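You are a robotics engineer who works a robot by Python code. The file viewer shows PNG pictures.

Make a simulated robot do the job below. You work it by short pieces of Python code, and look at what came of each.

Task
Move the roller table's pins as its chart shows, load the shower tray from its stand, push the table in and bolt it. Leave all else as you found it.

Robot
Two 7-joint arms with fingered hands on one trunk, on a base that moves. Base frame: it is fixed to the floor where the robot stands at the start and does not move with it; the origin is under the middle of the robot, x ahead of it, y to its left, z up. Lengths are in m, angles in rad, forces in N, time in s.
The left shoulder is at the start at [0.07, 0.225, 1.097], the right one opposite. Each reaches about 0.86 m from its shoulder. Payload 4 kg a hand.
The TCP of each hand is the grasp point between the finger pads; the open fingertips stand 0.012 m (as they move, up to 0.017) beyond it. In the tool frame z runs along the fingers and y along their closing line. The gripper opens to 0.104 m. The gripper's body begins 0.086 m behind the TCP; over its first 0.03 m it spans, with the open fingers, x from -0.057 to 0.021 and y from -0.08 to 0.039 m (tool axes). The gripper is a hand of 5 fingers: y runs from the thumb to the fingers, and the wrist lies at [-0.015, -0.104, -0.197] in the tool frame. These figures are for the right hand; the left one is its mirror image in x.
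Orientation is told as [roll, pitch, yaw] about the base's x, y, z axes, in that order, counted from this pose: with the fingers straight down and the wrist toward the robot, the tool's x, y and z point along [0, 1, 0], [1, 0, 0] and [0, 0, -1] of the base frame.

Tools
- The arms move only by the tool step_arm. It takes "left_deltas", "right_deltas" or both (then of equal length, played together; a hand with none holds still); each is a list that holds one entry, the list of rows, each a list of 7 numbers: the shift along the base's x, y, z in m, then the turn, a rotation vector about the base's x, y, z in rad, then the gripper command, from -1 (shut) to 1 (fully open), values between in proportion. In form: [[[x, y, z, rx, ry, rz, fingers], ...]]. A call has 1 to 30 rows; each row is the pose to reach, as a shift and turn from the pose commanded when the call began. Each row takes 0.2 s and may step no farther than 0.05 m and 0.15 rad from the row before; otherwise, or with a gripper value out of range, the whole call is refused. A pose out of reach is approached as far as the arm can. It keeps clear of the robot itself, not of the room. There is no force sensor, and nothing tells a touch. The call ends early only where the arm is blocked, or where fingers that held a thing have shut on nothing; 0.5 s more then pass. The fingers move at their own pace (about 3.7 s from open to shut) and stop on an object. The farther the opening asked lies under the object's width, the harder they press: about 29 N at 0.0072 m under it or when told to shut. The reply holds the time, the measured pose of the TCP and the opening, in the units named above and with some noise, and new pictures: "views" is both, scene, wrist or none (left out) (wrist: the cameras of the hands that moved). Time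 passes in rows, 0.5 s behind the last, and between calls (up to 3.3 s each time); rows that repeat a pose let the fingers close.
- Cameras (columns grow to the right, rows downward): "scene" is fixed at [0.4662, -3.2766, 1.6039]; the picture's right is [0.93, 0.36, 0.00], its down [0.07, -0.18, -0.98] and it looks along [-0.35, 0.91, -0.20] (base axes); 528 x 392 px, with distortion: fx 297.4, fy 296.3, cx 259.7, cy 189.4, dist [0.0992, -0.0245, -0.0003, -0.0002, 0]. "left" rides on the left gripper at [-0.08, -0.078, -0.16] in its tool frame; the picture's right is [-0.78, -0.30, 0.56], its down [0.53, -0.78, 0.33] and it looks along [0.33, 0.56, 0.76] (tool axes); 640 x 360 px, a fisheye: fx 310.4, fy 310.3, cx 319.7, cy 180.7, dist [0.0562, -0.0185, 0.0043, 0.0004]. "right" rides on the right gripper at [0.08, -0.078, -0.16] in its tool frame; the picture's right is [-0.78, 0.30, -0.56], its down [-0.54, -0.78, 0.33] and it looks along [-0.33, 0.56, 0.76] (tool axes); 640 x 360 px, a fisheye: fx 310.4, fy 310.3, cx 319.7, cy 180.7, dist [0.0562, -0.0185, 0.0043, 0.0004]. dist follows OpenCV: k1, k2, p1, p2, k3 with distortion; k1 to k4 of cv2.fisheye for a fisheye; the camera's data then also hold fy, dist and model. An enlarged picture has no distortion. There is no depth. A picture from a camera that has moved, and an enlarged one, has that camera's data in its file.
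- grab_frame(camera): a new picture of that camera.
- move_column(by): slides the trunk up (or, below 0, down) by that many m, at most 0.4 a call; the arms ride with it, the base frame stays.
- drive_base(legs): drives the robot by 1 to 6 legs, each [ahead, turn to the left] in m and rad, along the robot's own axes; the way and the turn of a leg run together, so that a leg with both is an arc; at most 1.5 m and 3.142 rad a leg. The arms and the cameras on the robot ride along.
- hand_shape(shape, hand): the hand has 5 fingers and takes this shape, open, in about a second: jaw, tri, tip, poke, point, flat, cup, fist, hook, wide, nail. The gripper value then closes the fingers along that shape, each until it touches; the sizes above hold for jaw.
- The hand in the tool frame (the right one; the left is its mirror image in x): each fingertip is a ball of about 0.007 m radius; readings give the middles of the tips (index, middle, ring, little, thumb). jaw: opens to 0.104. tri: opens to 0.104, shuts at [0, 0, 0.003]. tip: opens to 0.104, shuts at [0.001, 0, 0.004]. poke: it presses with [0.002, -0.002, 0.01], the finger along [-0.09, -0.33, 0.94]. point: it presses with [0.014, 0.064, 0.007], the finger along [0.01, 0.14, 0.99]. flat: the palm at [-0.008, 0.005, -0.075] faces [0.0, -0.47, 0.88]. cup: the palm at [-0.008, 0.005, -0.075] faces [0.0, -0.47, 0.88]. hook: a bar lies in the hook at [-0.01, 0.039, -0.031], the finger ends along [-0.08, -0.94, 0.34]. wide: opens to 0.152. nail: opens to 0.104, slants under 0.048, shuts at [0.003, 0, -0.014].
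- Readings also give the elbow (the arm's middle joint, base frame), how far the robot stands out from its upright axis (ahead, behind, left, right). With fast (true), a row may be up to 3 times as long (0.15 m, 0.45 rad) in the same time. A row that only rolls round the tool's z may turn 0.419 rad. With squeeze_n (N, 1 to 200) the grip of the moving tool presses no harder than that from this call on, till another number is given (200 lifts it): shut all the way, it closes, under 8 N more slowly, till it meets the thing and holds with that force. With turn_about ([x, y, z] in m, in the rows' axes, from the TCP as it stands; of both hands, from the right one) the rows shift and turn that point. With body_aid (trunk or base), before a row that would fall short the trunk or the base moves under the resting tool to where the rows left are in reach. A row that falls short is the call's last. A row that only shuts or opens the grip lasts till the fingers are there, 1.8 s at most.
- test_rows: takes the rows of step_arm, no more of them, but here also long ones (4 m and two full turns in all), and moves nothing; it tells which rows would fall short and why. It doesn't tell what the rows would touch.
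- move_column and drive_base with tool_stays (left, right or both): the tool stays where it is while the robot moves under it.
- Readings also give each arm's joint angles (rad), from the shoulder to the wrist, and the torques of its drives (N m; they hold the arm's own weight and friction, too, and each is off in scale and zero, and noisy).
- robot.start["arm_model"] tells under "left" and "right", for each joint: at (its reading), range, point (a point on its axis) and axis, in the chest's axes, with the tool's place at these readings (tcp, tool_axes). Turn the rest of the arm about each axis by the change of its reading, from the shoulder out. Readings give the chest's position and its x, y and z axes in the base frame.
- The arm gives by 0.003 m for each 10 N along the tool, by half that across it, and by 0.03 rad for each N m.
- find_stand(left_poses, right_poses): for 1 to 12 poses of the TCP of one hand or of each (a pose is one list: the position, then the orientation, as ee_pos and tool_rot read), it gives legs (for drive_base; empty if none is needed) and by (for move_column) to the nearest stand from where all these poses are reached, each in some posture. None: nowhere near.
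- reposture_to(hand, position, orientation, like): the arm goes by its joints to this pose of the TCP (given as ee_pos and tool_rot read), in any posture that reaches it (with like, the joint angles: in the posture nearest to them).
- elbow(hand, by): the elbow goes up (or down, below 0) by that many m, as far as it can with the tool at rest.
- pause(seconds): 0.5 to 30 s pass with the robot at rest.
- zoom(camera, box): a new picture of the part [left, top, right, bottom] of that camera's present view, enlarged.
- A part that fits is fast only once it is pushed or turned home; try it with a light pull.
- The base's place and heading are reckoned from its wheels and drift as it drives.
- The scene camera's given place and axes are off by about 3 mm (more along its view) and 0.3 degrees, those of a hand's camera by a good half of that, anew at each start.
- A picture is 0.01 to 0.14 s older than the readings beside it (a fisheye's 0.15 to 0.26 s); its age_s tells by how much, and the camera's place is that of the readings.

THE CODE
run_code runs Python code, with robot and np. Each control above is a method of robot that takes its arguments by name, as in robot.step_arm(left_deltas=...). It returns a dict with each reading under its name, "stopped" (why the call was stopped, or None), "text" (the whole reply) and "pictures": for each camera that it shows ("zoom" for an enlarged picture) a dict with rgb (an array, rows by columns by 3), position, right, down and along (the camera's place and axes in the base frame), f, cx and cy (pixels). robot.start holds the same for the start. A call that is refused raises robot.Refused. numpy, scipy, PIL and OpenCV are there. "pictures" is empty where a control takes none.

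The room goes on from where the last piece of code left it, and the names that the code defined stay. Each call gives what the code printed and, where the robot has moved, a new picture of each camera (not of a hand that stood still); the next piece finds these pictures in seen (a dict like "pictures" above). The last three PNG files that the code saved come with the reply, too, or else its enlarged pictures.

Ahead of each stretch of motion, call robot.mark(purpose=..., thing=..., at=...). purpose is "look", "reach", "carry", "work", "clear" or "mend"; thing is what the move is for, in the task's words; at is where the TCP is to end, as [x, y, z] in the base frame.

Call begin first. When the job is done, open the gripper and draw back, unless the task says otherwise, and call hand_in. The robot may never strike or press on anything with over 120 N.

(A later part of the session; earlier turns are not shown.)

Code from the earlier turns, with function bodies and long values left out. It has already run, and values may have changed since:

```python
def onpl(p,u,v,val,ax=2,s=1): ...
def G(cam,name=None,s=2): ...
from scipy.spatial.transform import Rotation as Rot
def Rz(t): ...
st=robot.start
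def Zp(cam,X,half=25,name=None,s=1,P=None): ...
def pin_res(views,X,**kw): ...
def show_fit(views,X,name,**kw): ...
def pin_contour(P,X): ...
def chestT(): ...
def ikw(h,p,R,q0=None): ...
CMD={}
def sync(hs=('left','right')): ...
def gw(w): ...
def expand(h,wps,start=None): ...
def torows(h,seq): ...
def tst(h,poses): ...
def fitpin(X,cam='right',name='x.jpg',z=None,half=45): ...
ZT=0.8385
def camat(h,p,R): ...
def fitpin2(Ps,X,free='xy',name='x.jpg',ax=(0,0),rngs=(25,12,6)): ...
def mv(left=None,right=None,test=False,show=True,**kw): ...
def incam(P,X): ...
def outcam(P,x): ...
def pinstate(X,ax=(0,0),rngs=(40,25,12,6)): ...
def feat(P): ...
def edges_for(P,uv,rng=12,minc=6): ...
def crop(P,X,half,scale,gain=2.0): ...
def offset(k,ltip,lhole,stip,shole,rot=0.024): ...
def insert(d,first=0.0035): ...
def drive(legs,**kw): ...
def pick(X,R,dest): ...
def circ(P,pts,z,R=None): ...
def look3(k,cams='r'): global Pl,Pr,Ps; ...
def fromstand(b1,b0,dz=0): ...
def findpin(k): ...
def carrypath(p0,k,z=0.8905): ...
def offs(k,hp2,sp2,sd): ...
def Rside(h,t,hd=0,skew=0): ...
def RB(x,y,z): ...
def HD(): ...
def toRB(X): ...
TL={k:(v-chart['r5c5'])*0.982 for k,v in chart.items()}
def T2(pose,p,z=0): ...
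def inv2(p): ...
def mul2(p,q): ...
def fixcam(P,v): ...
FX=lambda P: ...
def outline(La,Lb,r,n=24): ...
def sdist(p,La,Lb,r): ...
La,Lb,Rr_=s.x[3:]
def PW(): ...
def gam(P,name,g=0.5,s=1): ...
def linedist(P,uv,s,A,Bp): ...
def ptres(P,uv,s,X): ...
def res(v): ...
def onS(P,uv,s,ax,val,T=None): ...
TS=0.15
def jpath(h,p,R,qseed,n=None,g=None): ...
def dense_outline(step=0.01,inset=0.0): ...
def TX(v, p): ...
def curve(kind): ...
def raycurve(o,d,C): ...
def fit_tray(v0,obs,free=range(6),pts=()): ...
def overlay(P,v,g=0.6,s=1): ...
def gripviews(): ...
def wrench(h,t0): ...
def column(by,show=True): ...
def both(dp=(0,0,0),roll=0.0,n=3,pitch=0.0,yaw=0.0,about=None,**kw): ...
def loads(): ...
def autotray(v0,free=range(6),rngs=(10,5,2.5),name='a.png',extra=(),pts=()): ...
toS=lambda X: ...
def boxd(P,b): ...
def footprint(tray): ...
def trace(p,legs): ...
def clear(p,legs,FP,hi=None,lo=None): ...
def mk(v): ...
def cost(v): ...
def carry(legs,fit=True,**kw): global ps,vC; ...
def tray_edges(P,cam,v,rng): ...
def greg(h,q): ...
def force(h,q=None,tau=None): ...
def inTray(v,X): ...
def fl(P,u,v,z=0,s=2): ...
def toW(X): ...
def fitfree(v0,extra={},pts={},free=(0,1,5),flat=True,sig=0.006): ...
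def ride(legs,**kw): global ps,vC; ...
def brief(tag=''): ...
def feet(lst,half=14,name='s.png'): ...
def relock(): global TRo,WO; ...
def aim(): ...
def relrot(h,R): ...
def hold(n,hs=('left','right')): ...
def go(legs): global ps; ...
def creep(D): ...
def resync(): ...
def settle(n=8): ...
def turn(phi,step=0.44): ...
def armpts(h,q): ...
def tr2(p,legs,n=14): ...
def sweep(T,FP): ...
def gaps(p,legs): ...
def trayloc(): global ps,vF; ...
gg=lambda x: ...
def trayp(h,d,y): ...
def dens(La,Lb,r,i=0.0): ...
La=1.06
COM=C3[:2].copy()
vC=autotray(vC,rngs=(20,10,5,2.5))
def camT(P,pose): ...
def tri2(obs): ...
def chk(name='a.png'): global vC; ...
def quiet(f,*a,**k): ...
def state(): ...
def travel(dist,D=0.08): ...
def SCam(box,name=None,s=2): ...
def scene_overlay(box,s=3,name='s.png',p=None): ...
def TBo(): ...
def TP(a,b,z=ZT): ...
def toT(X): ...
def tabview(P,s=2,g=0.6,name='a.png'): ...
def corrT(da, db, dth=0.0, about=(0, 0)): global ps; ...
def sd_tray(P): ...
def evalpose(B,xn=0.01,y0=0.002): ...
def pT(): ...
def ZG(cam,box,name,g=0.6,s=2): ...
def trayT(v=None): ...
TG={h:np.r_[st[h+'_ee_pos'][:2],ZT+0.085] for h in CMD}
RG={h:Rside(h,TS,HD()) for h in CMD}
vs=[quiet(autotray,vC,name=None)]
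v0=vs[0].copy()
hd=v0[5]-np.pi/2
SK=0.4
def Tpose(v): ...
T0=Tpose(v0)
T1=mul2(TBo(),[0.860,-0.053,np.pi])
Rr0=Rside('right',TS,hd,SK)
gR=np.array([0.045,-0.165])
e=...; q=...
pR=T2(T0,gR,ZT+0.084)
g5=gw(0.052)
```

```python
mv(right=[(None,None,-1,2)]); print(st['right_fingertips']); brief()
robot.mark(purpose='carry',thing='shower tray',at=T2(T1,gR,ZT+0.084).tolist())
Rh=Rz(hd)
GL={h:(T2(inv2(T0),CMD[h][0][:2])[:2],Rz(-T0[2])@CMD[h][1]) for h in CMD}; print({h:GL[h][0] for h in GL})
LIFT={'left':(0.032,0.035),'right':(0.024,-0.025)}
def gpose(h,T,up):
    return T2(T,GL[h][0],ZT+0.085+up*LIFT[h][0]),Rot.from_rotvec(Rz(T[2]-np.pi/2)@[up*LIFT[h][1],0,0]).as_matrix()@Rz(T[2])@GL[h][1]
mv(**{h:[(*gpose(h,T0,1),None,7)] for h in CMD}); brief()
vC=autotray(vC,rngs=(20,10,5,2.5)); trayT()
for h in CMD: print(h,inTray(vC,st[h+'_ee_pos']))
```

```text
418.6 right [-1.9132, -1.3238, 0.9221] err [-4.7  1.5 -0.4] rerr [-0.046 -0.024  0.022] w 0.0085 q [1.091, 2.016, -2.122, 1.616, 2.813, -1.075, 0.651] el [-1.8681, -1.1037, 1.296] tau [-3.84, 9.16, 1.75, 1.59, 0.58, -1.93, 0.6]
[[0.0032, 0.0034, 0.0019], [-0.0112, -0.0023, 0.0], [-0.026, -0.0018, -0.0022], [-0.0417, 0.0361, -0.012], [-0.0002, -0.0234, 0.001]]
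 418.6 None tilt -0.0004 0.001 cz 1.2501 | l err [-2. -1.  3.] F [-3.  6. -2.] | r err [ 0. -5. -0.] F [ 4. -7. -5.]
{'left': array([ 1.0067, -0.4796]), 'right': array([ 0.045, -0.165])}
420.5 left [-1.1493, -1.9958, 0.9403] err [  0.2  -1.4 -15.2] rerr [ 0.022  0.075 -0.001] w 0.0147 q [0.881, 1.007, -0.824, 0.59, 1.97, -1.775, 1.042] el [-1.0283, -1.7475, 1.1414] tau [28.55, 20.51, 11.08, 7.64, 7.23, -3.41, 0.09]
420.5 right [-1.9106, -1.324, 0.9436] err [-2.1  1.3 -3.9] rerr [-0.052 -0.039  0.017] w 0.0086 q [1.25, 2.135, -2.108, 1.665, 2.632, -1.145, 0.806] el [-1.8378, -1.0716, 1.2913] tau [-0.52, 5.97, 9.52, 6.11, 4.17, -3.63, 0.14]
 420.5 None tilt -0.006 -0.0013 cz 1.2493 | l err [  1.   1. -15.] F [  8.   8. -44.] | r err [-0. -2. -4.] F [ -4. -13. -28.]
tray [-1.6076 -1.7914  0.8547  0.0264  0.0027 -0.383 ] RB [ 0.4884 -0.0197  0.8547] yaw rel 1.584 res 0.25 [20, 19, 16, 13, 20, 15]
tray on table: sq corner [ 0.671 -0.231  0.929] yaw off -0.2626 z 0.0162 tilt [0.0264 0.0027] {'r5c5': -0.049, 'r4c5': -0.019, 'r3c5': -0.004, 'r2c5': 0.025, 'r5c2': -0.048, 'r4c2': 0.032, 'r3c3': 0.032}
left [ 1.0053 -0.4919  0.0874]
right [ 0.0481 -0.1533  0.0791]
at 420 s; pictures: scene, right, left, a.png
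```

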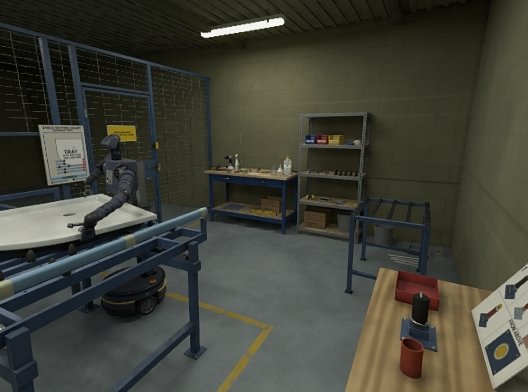

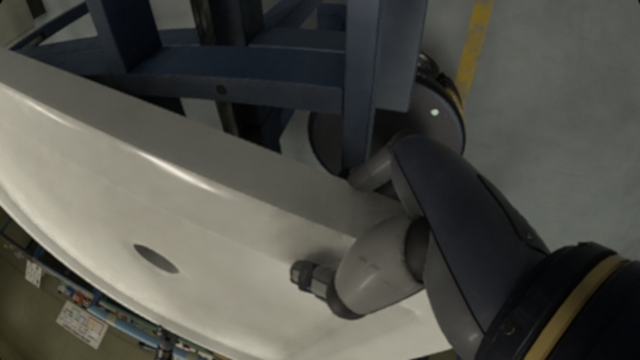

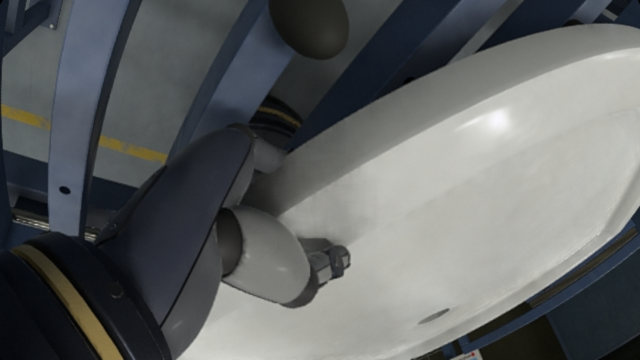

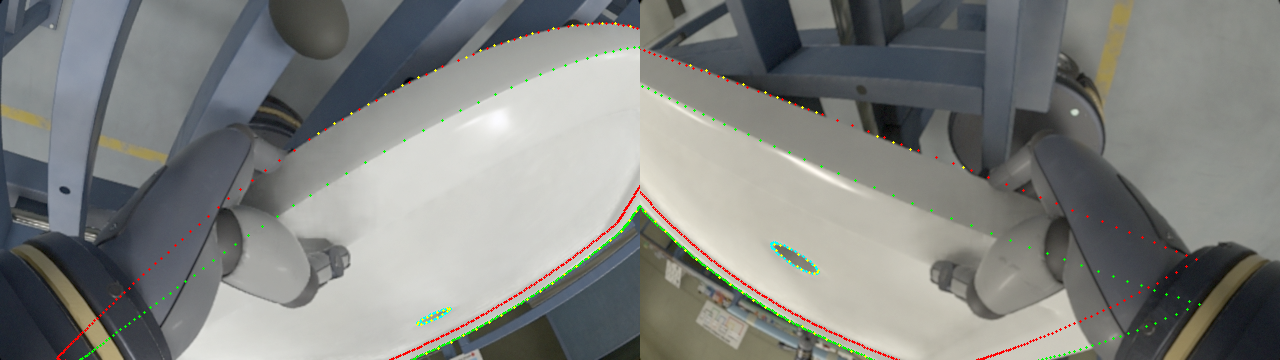

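```python
AC=np.array([La-Rr_,-(Lb-Rr_),0])
def Tint(Ta,Tb,t):
    A=mul2(Ta,AC); B=mul2(Tb,AC); return mul2(A+(B-A)*t,-AC)
mv(**{h:[(*gpose(h,Tint(T0,T1,t),1),None,1) for t in np.linspace(0,0.88,17)[1:]] for h in CMD}); brief()
Tn=Tint(T0,T1,0.88); vC[:2]=T2(Tn,COM)[:2]; vC[5]=Tn[2]
vC=autotray(vC,rngs=(20,10,5,2.5)); trayT()
for h in CMD: print(h,inTray(vC,st[h+'_ee_pos']))
Pl=G('left'); Pr=G('right'); tabview(Pl); tabview(Pr,name='b.png')
Pz=scene_overlay([0,150,210,290])
```

```text
424.2 left [-1.1615, -1.9266, 0.939] err [ -0.7  -2.  -16.5] rerr [-0.002  0.078 -0.006] w 0.015 q [0.396, 1.452, -0.852, 1.335, 2.464, -1.189, 1.253] el [-0.9301, -1.6587, 1.2075] tau [22.72, 35.04, 17.26, 5.55, 7.35, -2.09, 0.11]
424.2 right [-2.0656, -1.4622, 0.9408] err [-3.1  3.4 -6.7] rerr [-0.037 -0.051  0.012] w 0.0084 q [1.154, 1.426, -1.88, 0.789, 2.726, -1.578, 0.757] el [-1.957, -1.258, 1.216] tau [15.31, 7.58, 10.91, -1.06, 4.34, -2.71, 0.4]
 424.2 None tilt -0.0059 0.0006 cz 1.2505 | l err [  2.   0. -17.] F [ 17.   6. -54.] | r err [-2. -4. -7.] F [ -6.  -8. -26.]
tray [-1.6558 -1.8386  0.8533  0.0238  0.0006 -0.1526] RB [ 0.5505 -0.0459  0.8533] yaw rel 1.8144 res 0.11 [21, 19, 15, 21, 21, 16]
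tray on table: sq corner [ 0.838 -0.08   0.925] yaw off -0.0322 z 0.0148 tilt [0.0238 0.0006] {'r5c5': -0.053, 'r4c5': -0.049, 'r3c5': 0.009, 'r5c2': -0.056, 'r4c2': 0.034, 'r3c3': 0.056}
left [ 1.0059 -0.4856  0.0862]
right [ 0.0417 -0.1641  0.0798]
at 424 s; pictures: scene, right, left, a.png, b.png, s.png
```

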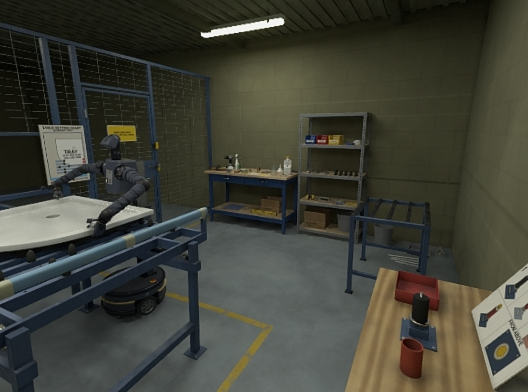

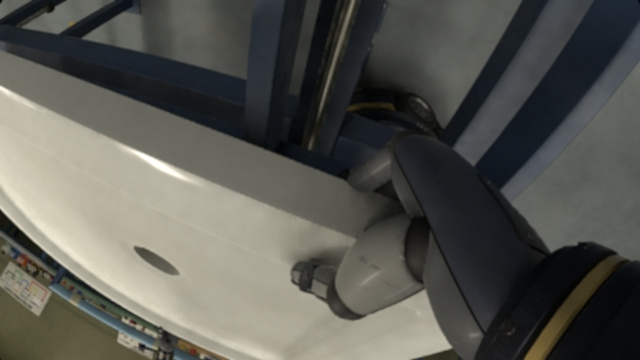

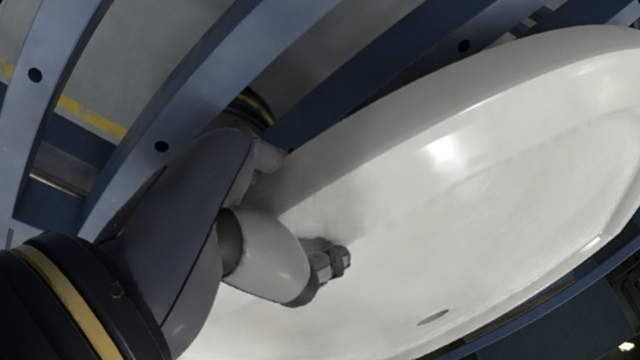

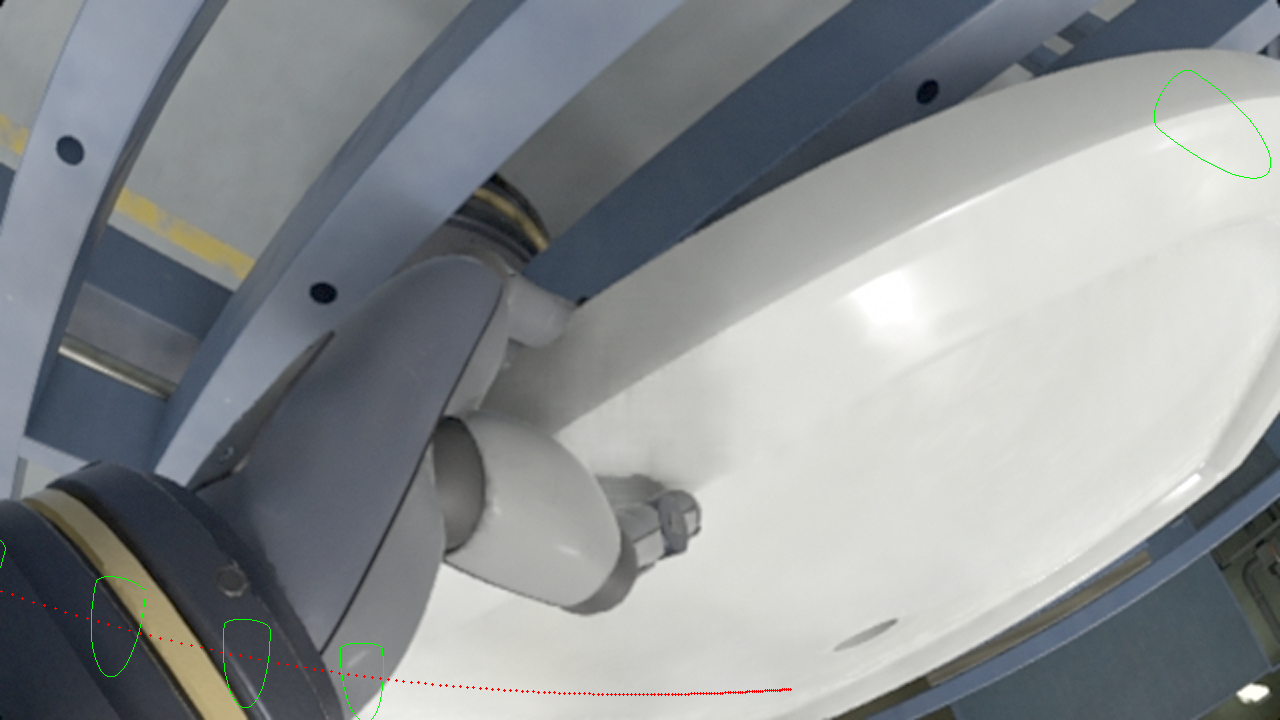

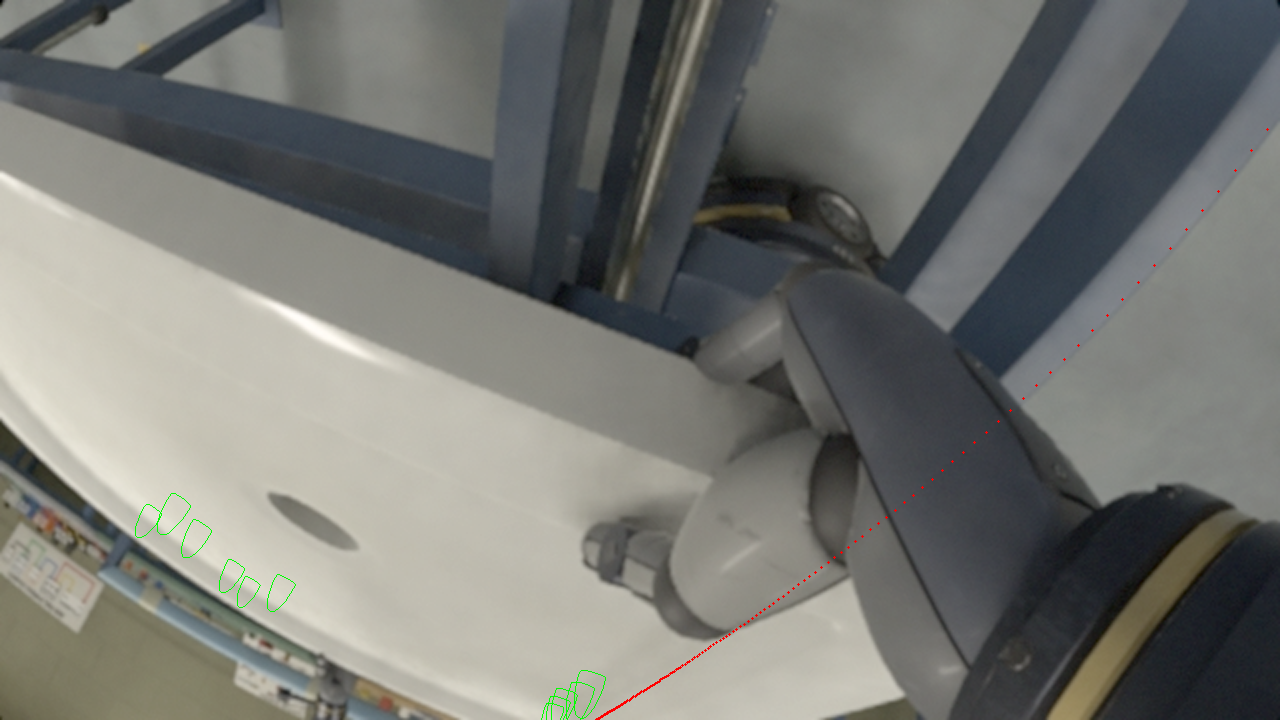

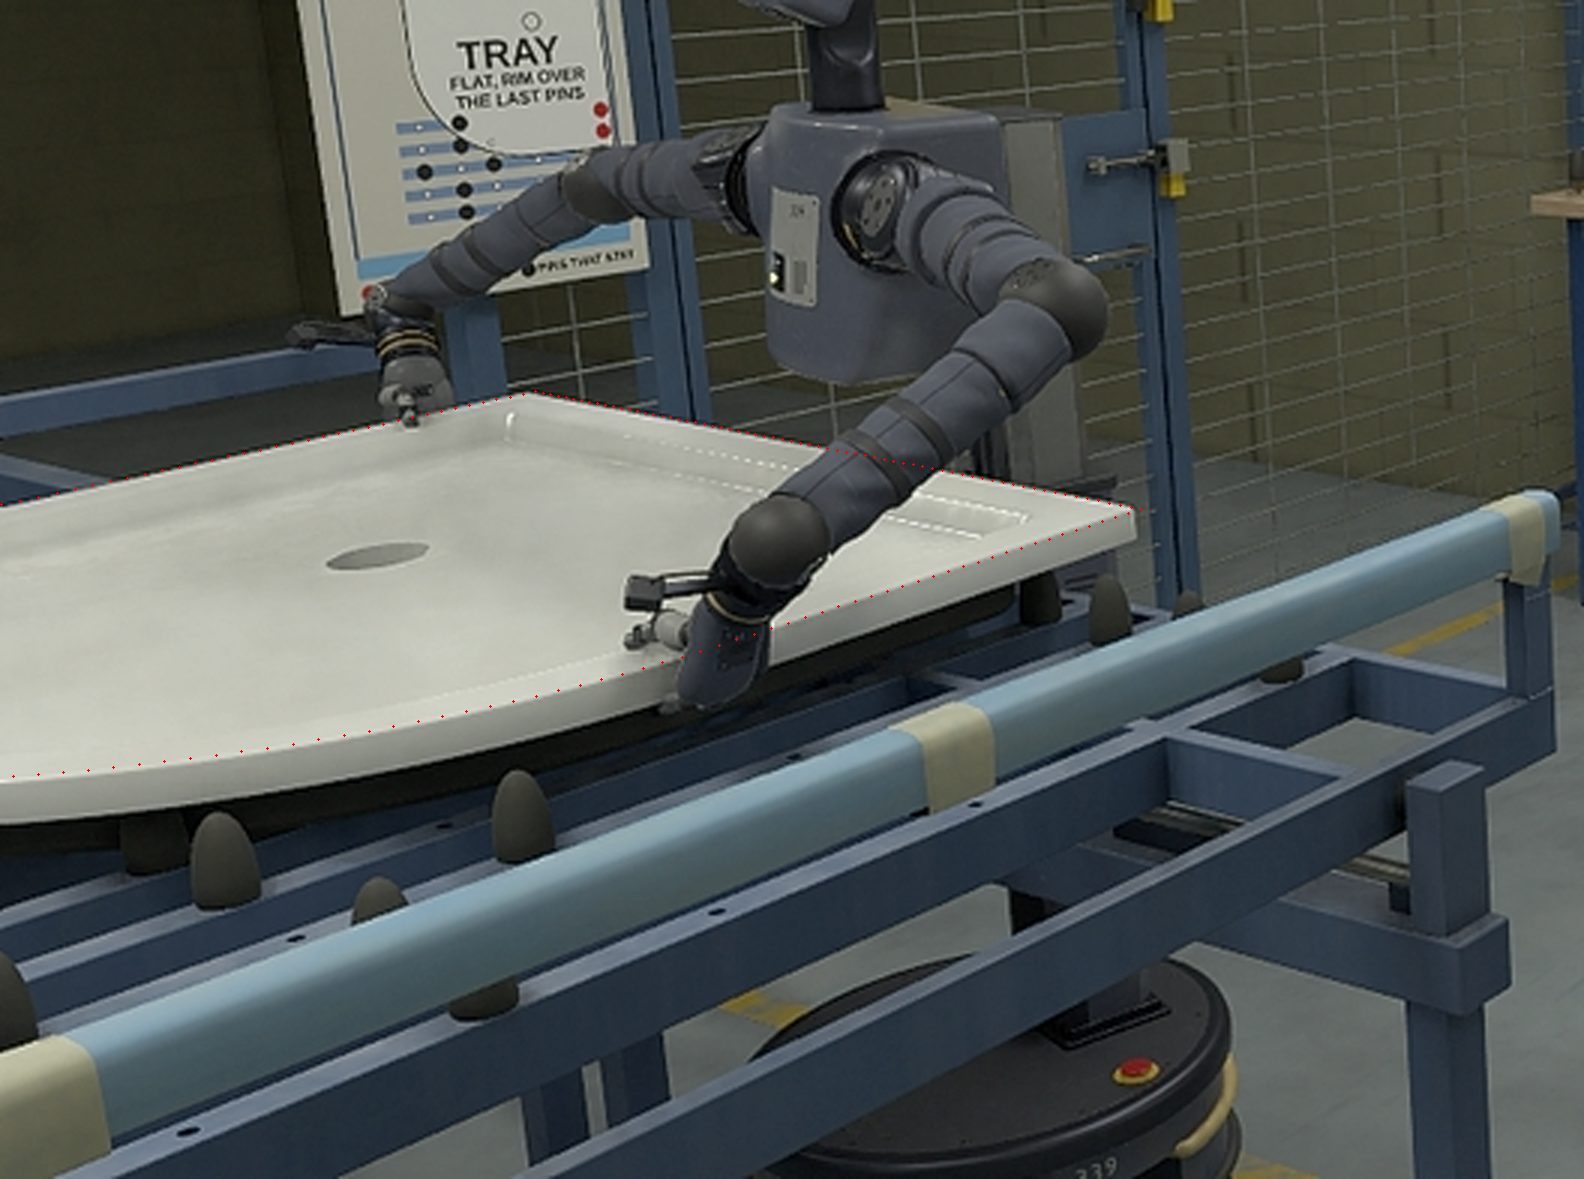

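```python
dd=[]
for k,uv in (('r2c4',(70,150)),('r3c4',(323,293)),('r4c3',(927,91))): dd.append(toT(onpl(Pl,*uv,ZT,s=2))[:2]-TL[k]); print(k,dd[-1])
print([toT(onpl(Pr,*uv,ZT,s=2)) for uv in ((1030,396),(1150,273),(1270,132))])
BOLTV=[camT(ZG('right',[0,0,150,60],'b.png'),inv2(TBo()))]
assert np.abs(np.mean(dd,0)).max()<0.005
T2f=mul2(TBo(),[0.860,-0.055,np.pi]); T2f[2]=T1[2]
mv(**{h:[(*gpose(h,Tint(Tn,T2f,t),1-0.3*t),None,1) for t in np.linspace(0,1,5)[1:]]+[(*gpose(h,T2f,0),None,6)] for h in CMD}); brief()
vC[:2]=T2(T2f,COM)[:2]; vC[5]=T2f[2]; vC[2]=ZT; vC[3:5]=0
vC=autotray(vC,rngs=(20,10,5,2.5)); trayT()
for h in CMD: print(h,inTray(vC,st[h+'_ee_pos']))
Pz=scene_overlay([0,150,210,290])
```

```text
r2c4 [-0.0006 -0.0004]
r3c4 [-0.0024 -0.0002]
r4c3 [-0.0036  0.0008]
[array([ 0.8026, -0.0852,  0.8385]), array([ 0.8863, -0.0843,  0.8385]), array([ 0.9598, -0.085 ,  0.8385])]
426.6 left [-1.1649, -1.9128, 0.9233] err [-0.4 -0.3 -0.2] rerr [-0.013  0.047 -0.008] w 0.0133 q [0.344, 1.457, -0.876, 1.36, 2.515, -1.11, 1.216] el [-0.9296, -1.6556, 1.206] tau [9.66, 21.34, 6.68, 4.36, 1.69, -0.68, 0.38]
426.6 right [-2.0828, -1.4769, 0.9174] err [-1.4  7.7 -6.1] rerr [-0.049 -0.043  0.014] w 0.0083 q [0.939, 1.192, -1.637, 0.386, 2.681, -1.759, 0.668] el [-1.9553, -1.3176, 1.1676] tau [15.97, 11.64, 6.21, -0.67, 3.5, -3.5, 0.63]
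 426.6 None tilt -0.0024 0.0044 cz 1.25 | l err [ 0. -0. -0.] F [  7.   8. -14.] | r err [-7. -4. -6.] F [ -2. -12. -22.]
tray [-1.6608 -1.8447  0.8386 -0.0036 -0.0022 -0.1216] RB [ 0.5581 -0.0482  0.8386] yaw rel 1.8454 res 0.11 [21, 19, 15, 22, 20, 14]
tray on table: sq corner [ 0.858 -0.06   0.896] yaw off -0.0012 z 0.0001 tilt [-0.0036 -0.0022] {'r5c5': -0.059, 'r4c5': -0.059, 'r3c5': 0.025, 'r5c2': -0.056, 'r4c2': 0.035, 'r3c3': 0.059}
left [ 1.0047 -0.4836  0.0836]
right [ 0.0407 -0.1622  0.081 ]
at 427 s; pictures: scene, right, left, b.png, a.png, s.png
```

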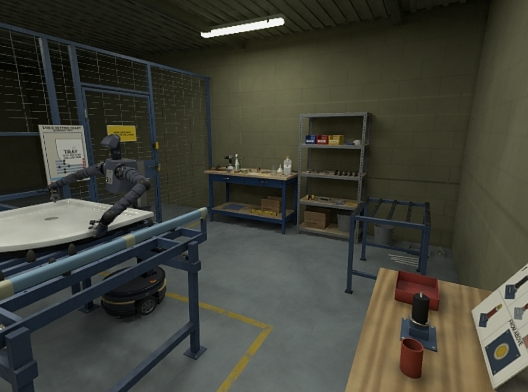

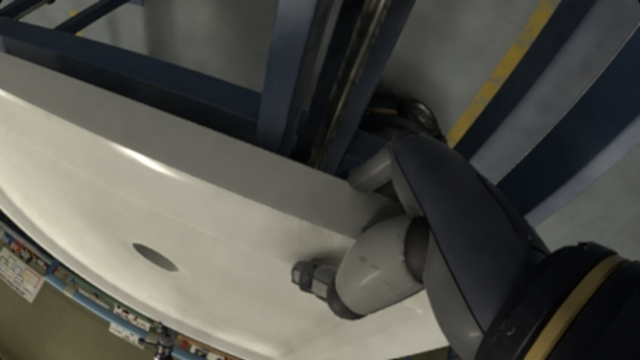

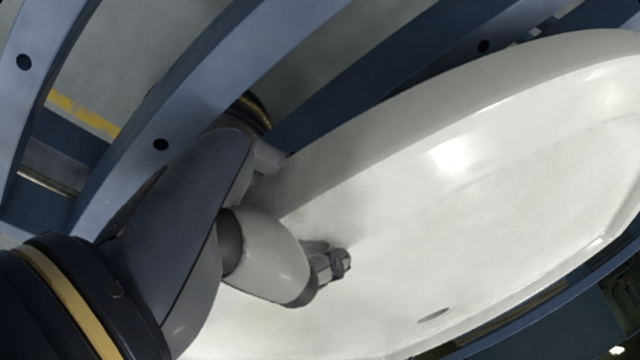

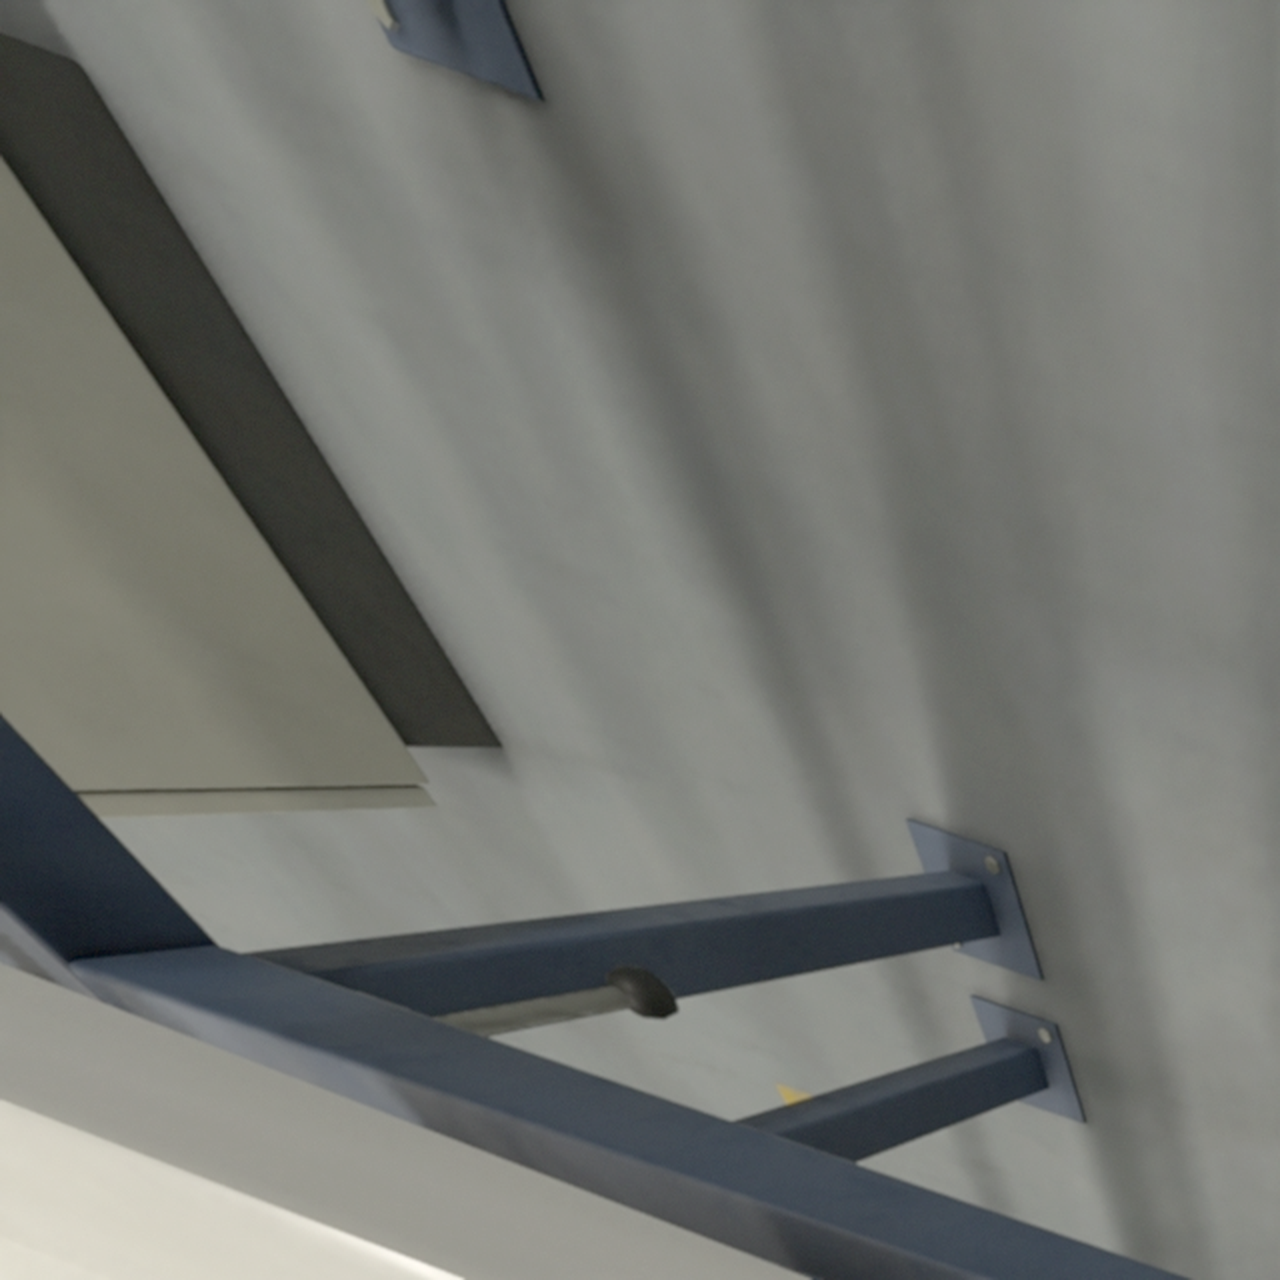

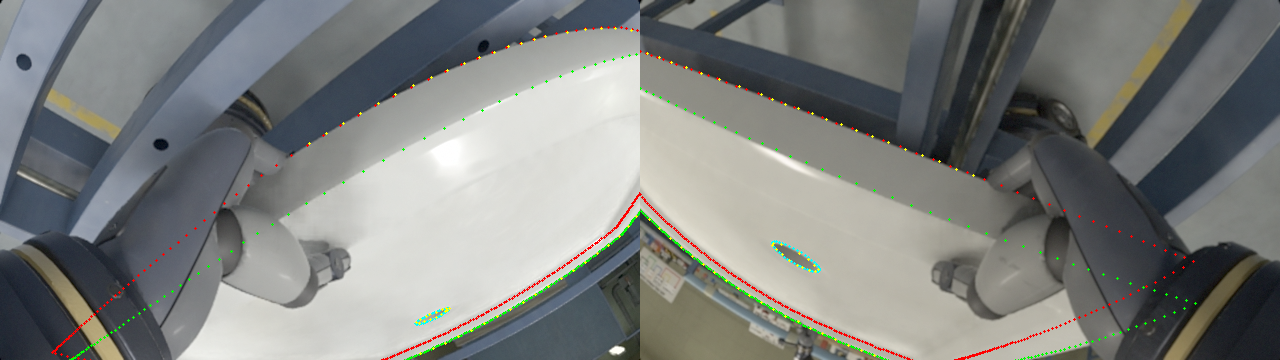

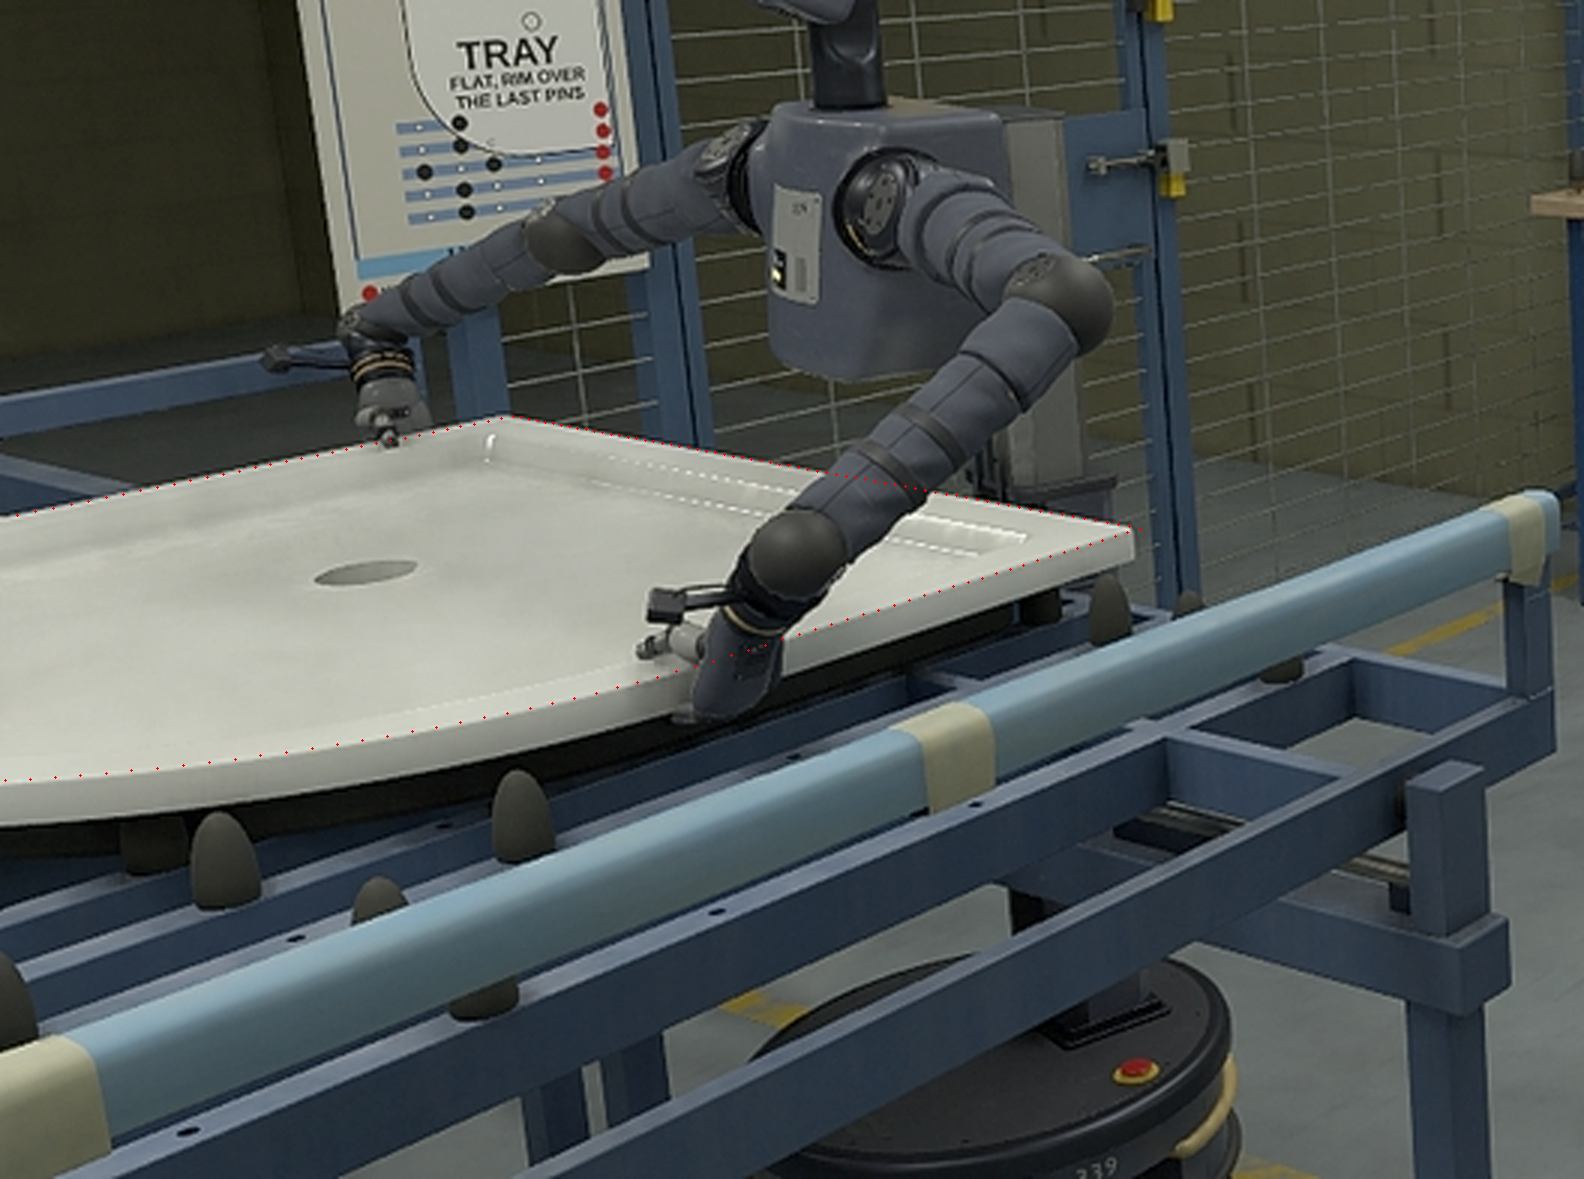

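```python
Tf=mul2(TBo(),[0.858,-0.059,np.pi]); hd=T1[2]-np.pi/2
WP={'left':[(T2(Tf,[La+0.035,-0.46],ZT+0.083),Rside('left',TS,hd),g5,4),(T2(Tf,[La+0.04,-0.42],ZT+0.22),Rside('left',TS,hd),g5,5)],
    'right':[(T2(Tf,[0.033,-0.12],ZT+0.082),Rside('right',TS,hd,0.45),g5,2),(T2(Tf,[0.033,0.04],ZT+0.082),Rside('right',TS,hd,0.5),g5,4),(T2(Tf,[0.06,0.06],ZT+0.21),Rside('right',TS,hd,0.5),g5,3)]}
for h in WP: print(tst(h,[w[:2] for w in WP[h]]))
robot.mark(purpose='clear',thing='shower tray',at=WP['right'][-1][0].tolist())
mv(**{h:[(np.array(st[h+'_ee_pos'])-[0,0,0.001 if h=='left' else -0.001],None,g5,1)] for h in CMD},show=False); brief(); print(st['left_gripper_width'],st['right_gripper_width'])
if min(st['left_gripper_width'],st['right_gripper_width'])<0.045: mv(**{h:[(None,None,g5,1)] for h in CMD},show=False); print(st['left_gripper_width'],st['right_gripper_width'])
mv(**WP); brief()
vC=autotray(vC,rngs=(20,10,5,2.5)); trayT()
```

```text
every row is in reach
right hand would fall short: row 3 (row 3: joint 1, 6 at its end (1 is at the shoulder); short by 0.015 m and 0.0 rad; another posture of the arm reaches the last pose; with body_aid the robot looks for a place from which the rows are in reach)
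 427.3 None tilt -0.0016 0.0018 cz 1.2517 | l err [ 1. -2. -1.] F [ 8.  4. -9.] | r err [ 0.  1. -2.] F [ 5. -4. -8.]
0.0208 0.0168
0.0523 0.0516
EXTRA {'right hand out of reach, approached as far as the arm can': 'row 9 (row 9: joint 1, 6 at its end (1 is at the shoulder); short by 0.016 m and 0.0 rad)'}
stopped None t 432.3 base [-1.4009, -1.3484, -1.967] chest [-1.3991, -1.3522, 1.2506]
left [-1.0607, -1.8581, 1.0581] [0.01, 1.419, -0.105] w 0.0515 q [0.545, 1.901, -1.117, 1.492, 2.733, -1.318, 1.117] el [-0.9103, -1.5868, 1.3335] tau [3.79, 20.24, 4.56, -0.8, 0.74, -0.2, -0.11]
right [-2.0399, -1.2615, 1.0322] [0.005, 1.42, 2.527] w 0.0515 q [-1.157, 1.114, 1.222, 1.009, 2.004, -2.011, 0.932] el [-1.8702, -1.1055, 1.1917] tau [-2.46, 8.94, 4.42, 0.14, 0.73, -0.22, 0.09]
Traceback (most recent call last):
  File "code163", line 9, in <module>
    mv(**WP); brief()
    ~~^^^^^^
RuntimeError: stopped or short
at 432 s; pictures: scene, right, left
```

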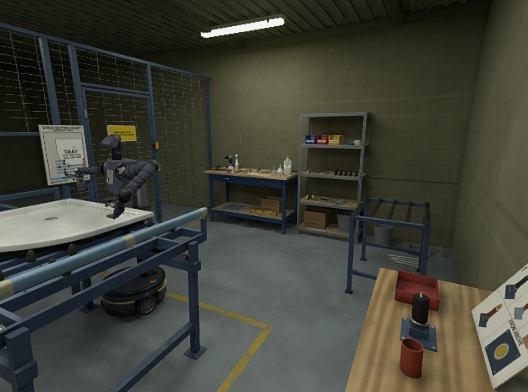

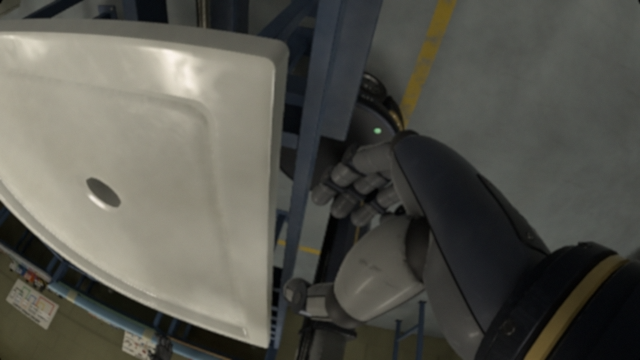

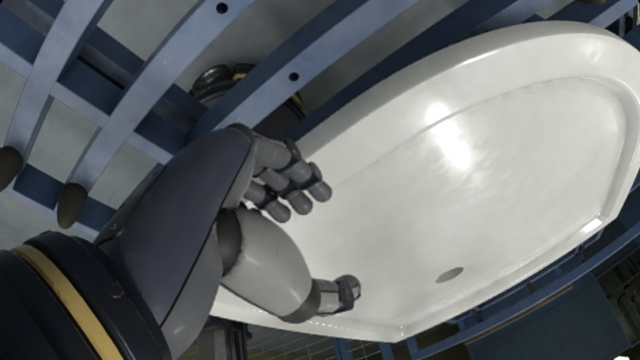

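```python
a_=aim()
for h in CMD: CMD[h]=(a_[h][0],WP[h][-1][1],CMD[h][2])
vC=autotray(vC,rngs=(10,5,2.5),name=None); trayT()
Pz=scene_overlay([0,190,170,280])
ZG('right',[235,270,315,360],'a.png')
ZG('left',[470,0,640,90],'b.png');
```

```text
tray [-1.6607 -1.844   0.8415 -0.0053  0.0015 -0.1123] RB [ 0.5575 -0.0484  0.8415] yaw rel 1.8547 res 0.36 [21, 38, 17, 28, 24, 15]
tray on table: sq corner [ 0.862 -0.056  0.9  ] yaw off 0.0081 z 0.003 tilt [-0.0053  0.0015] {'r5c5': -0.063, 'r4c5': -0.064, 'r3c5': 0.029, 'r5c2': -0.055, 'r4c2': 0.036, 'r3c3': 0.059}
at 432 s; pictures: scene, s.png, a.png, b.png
```

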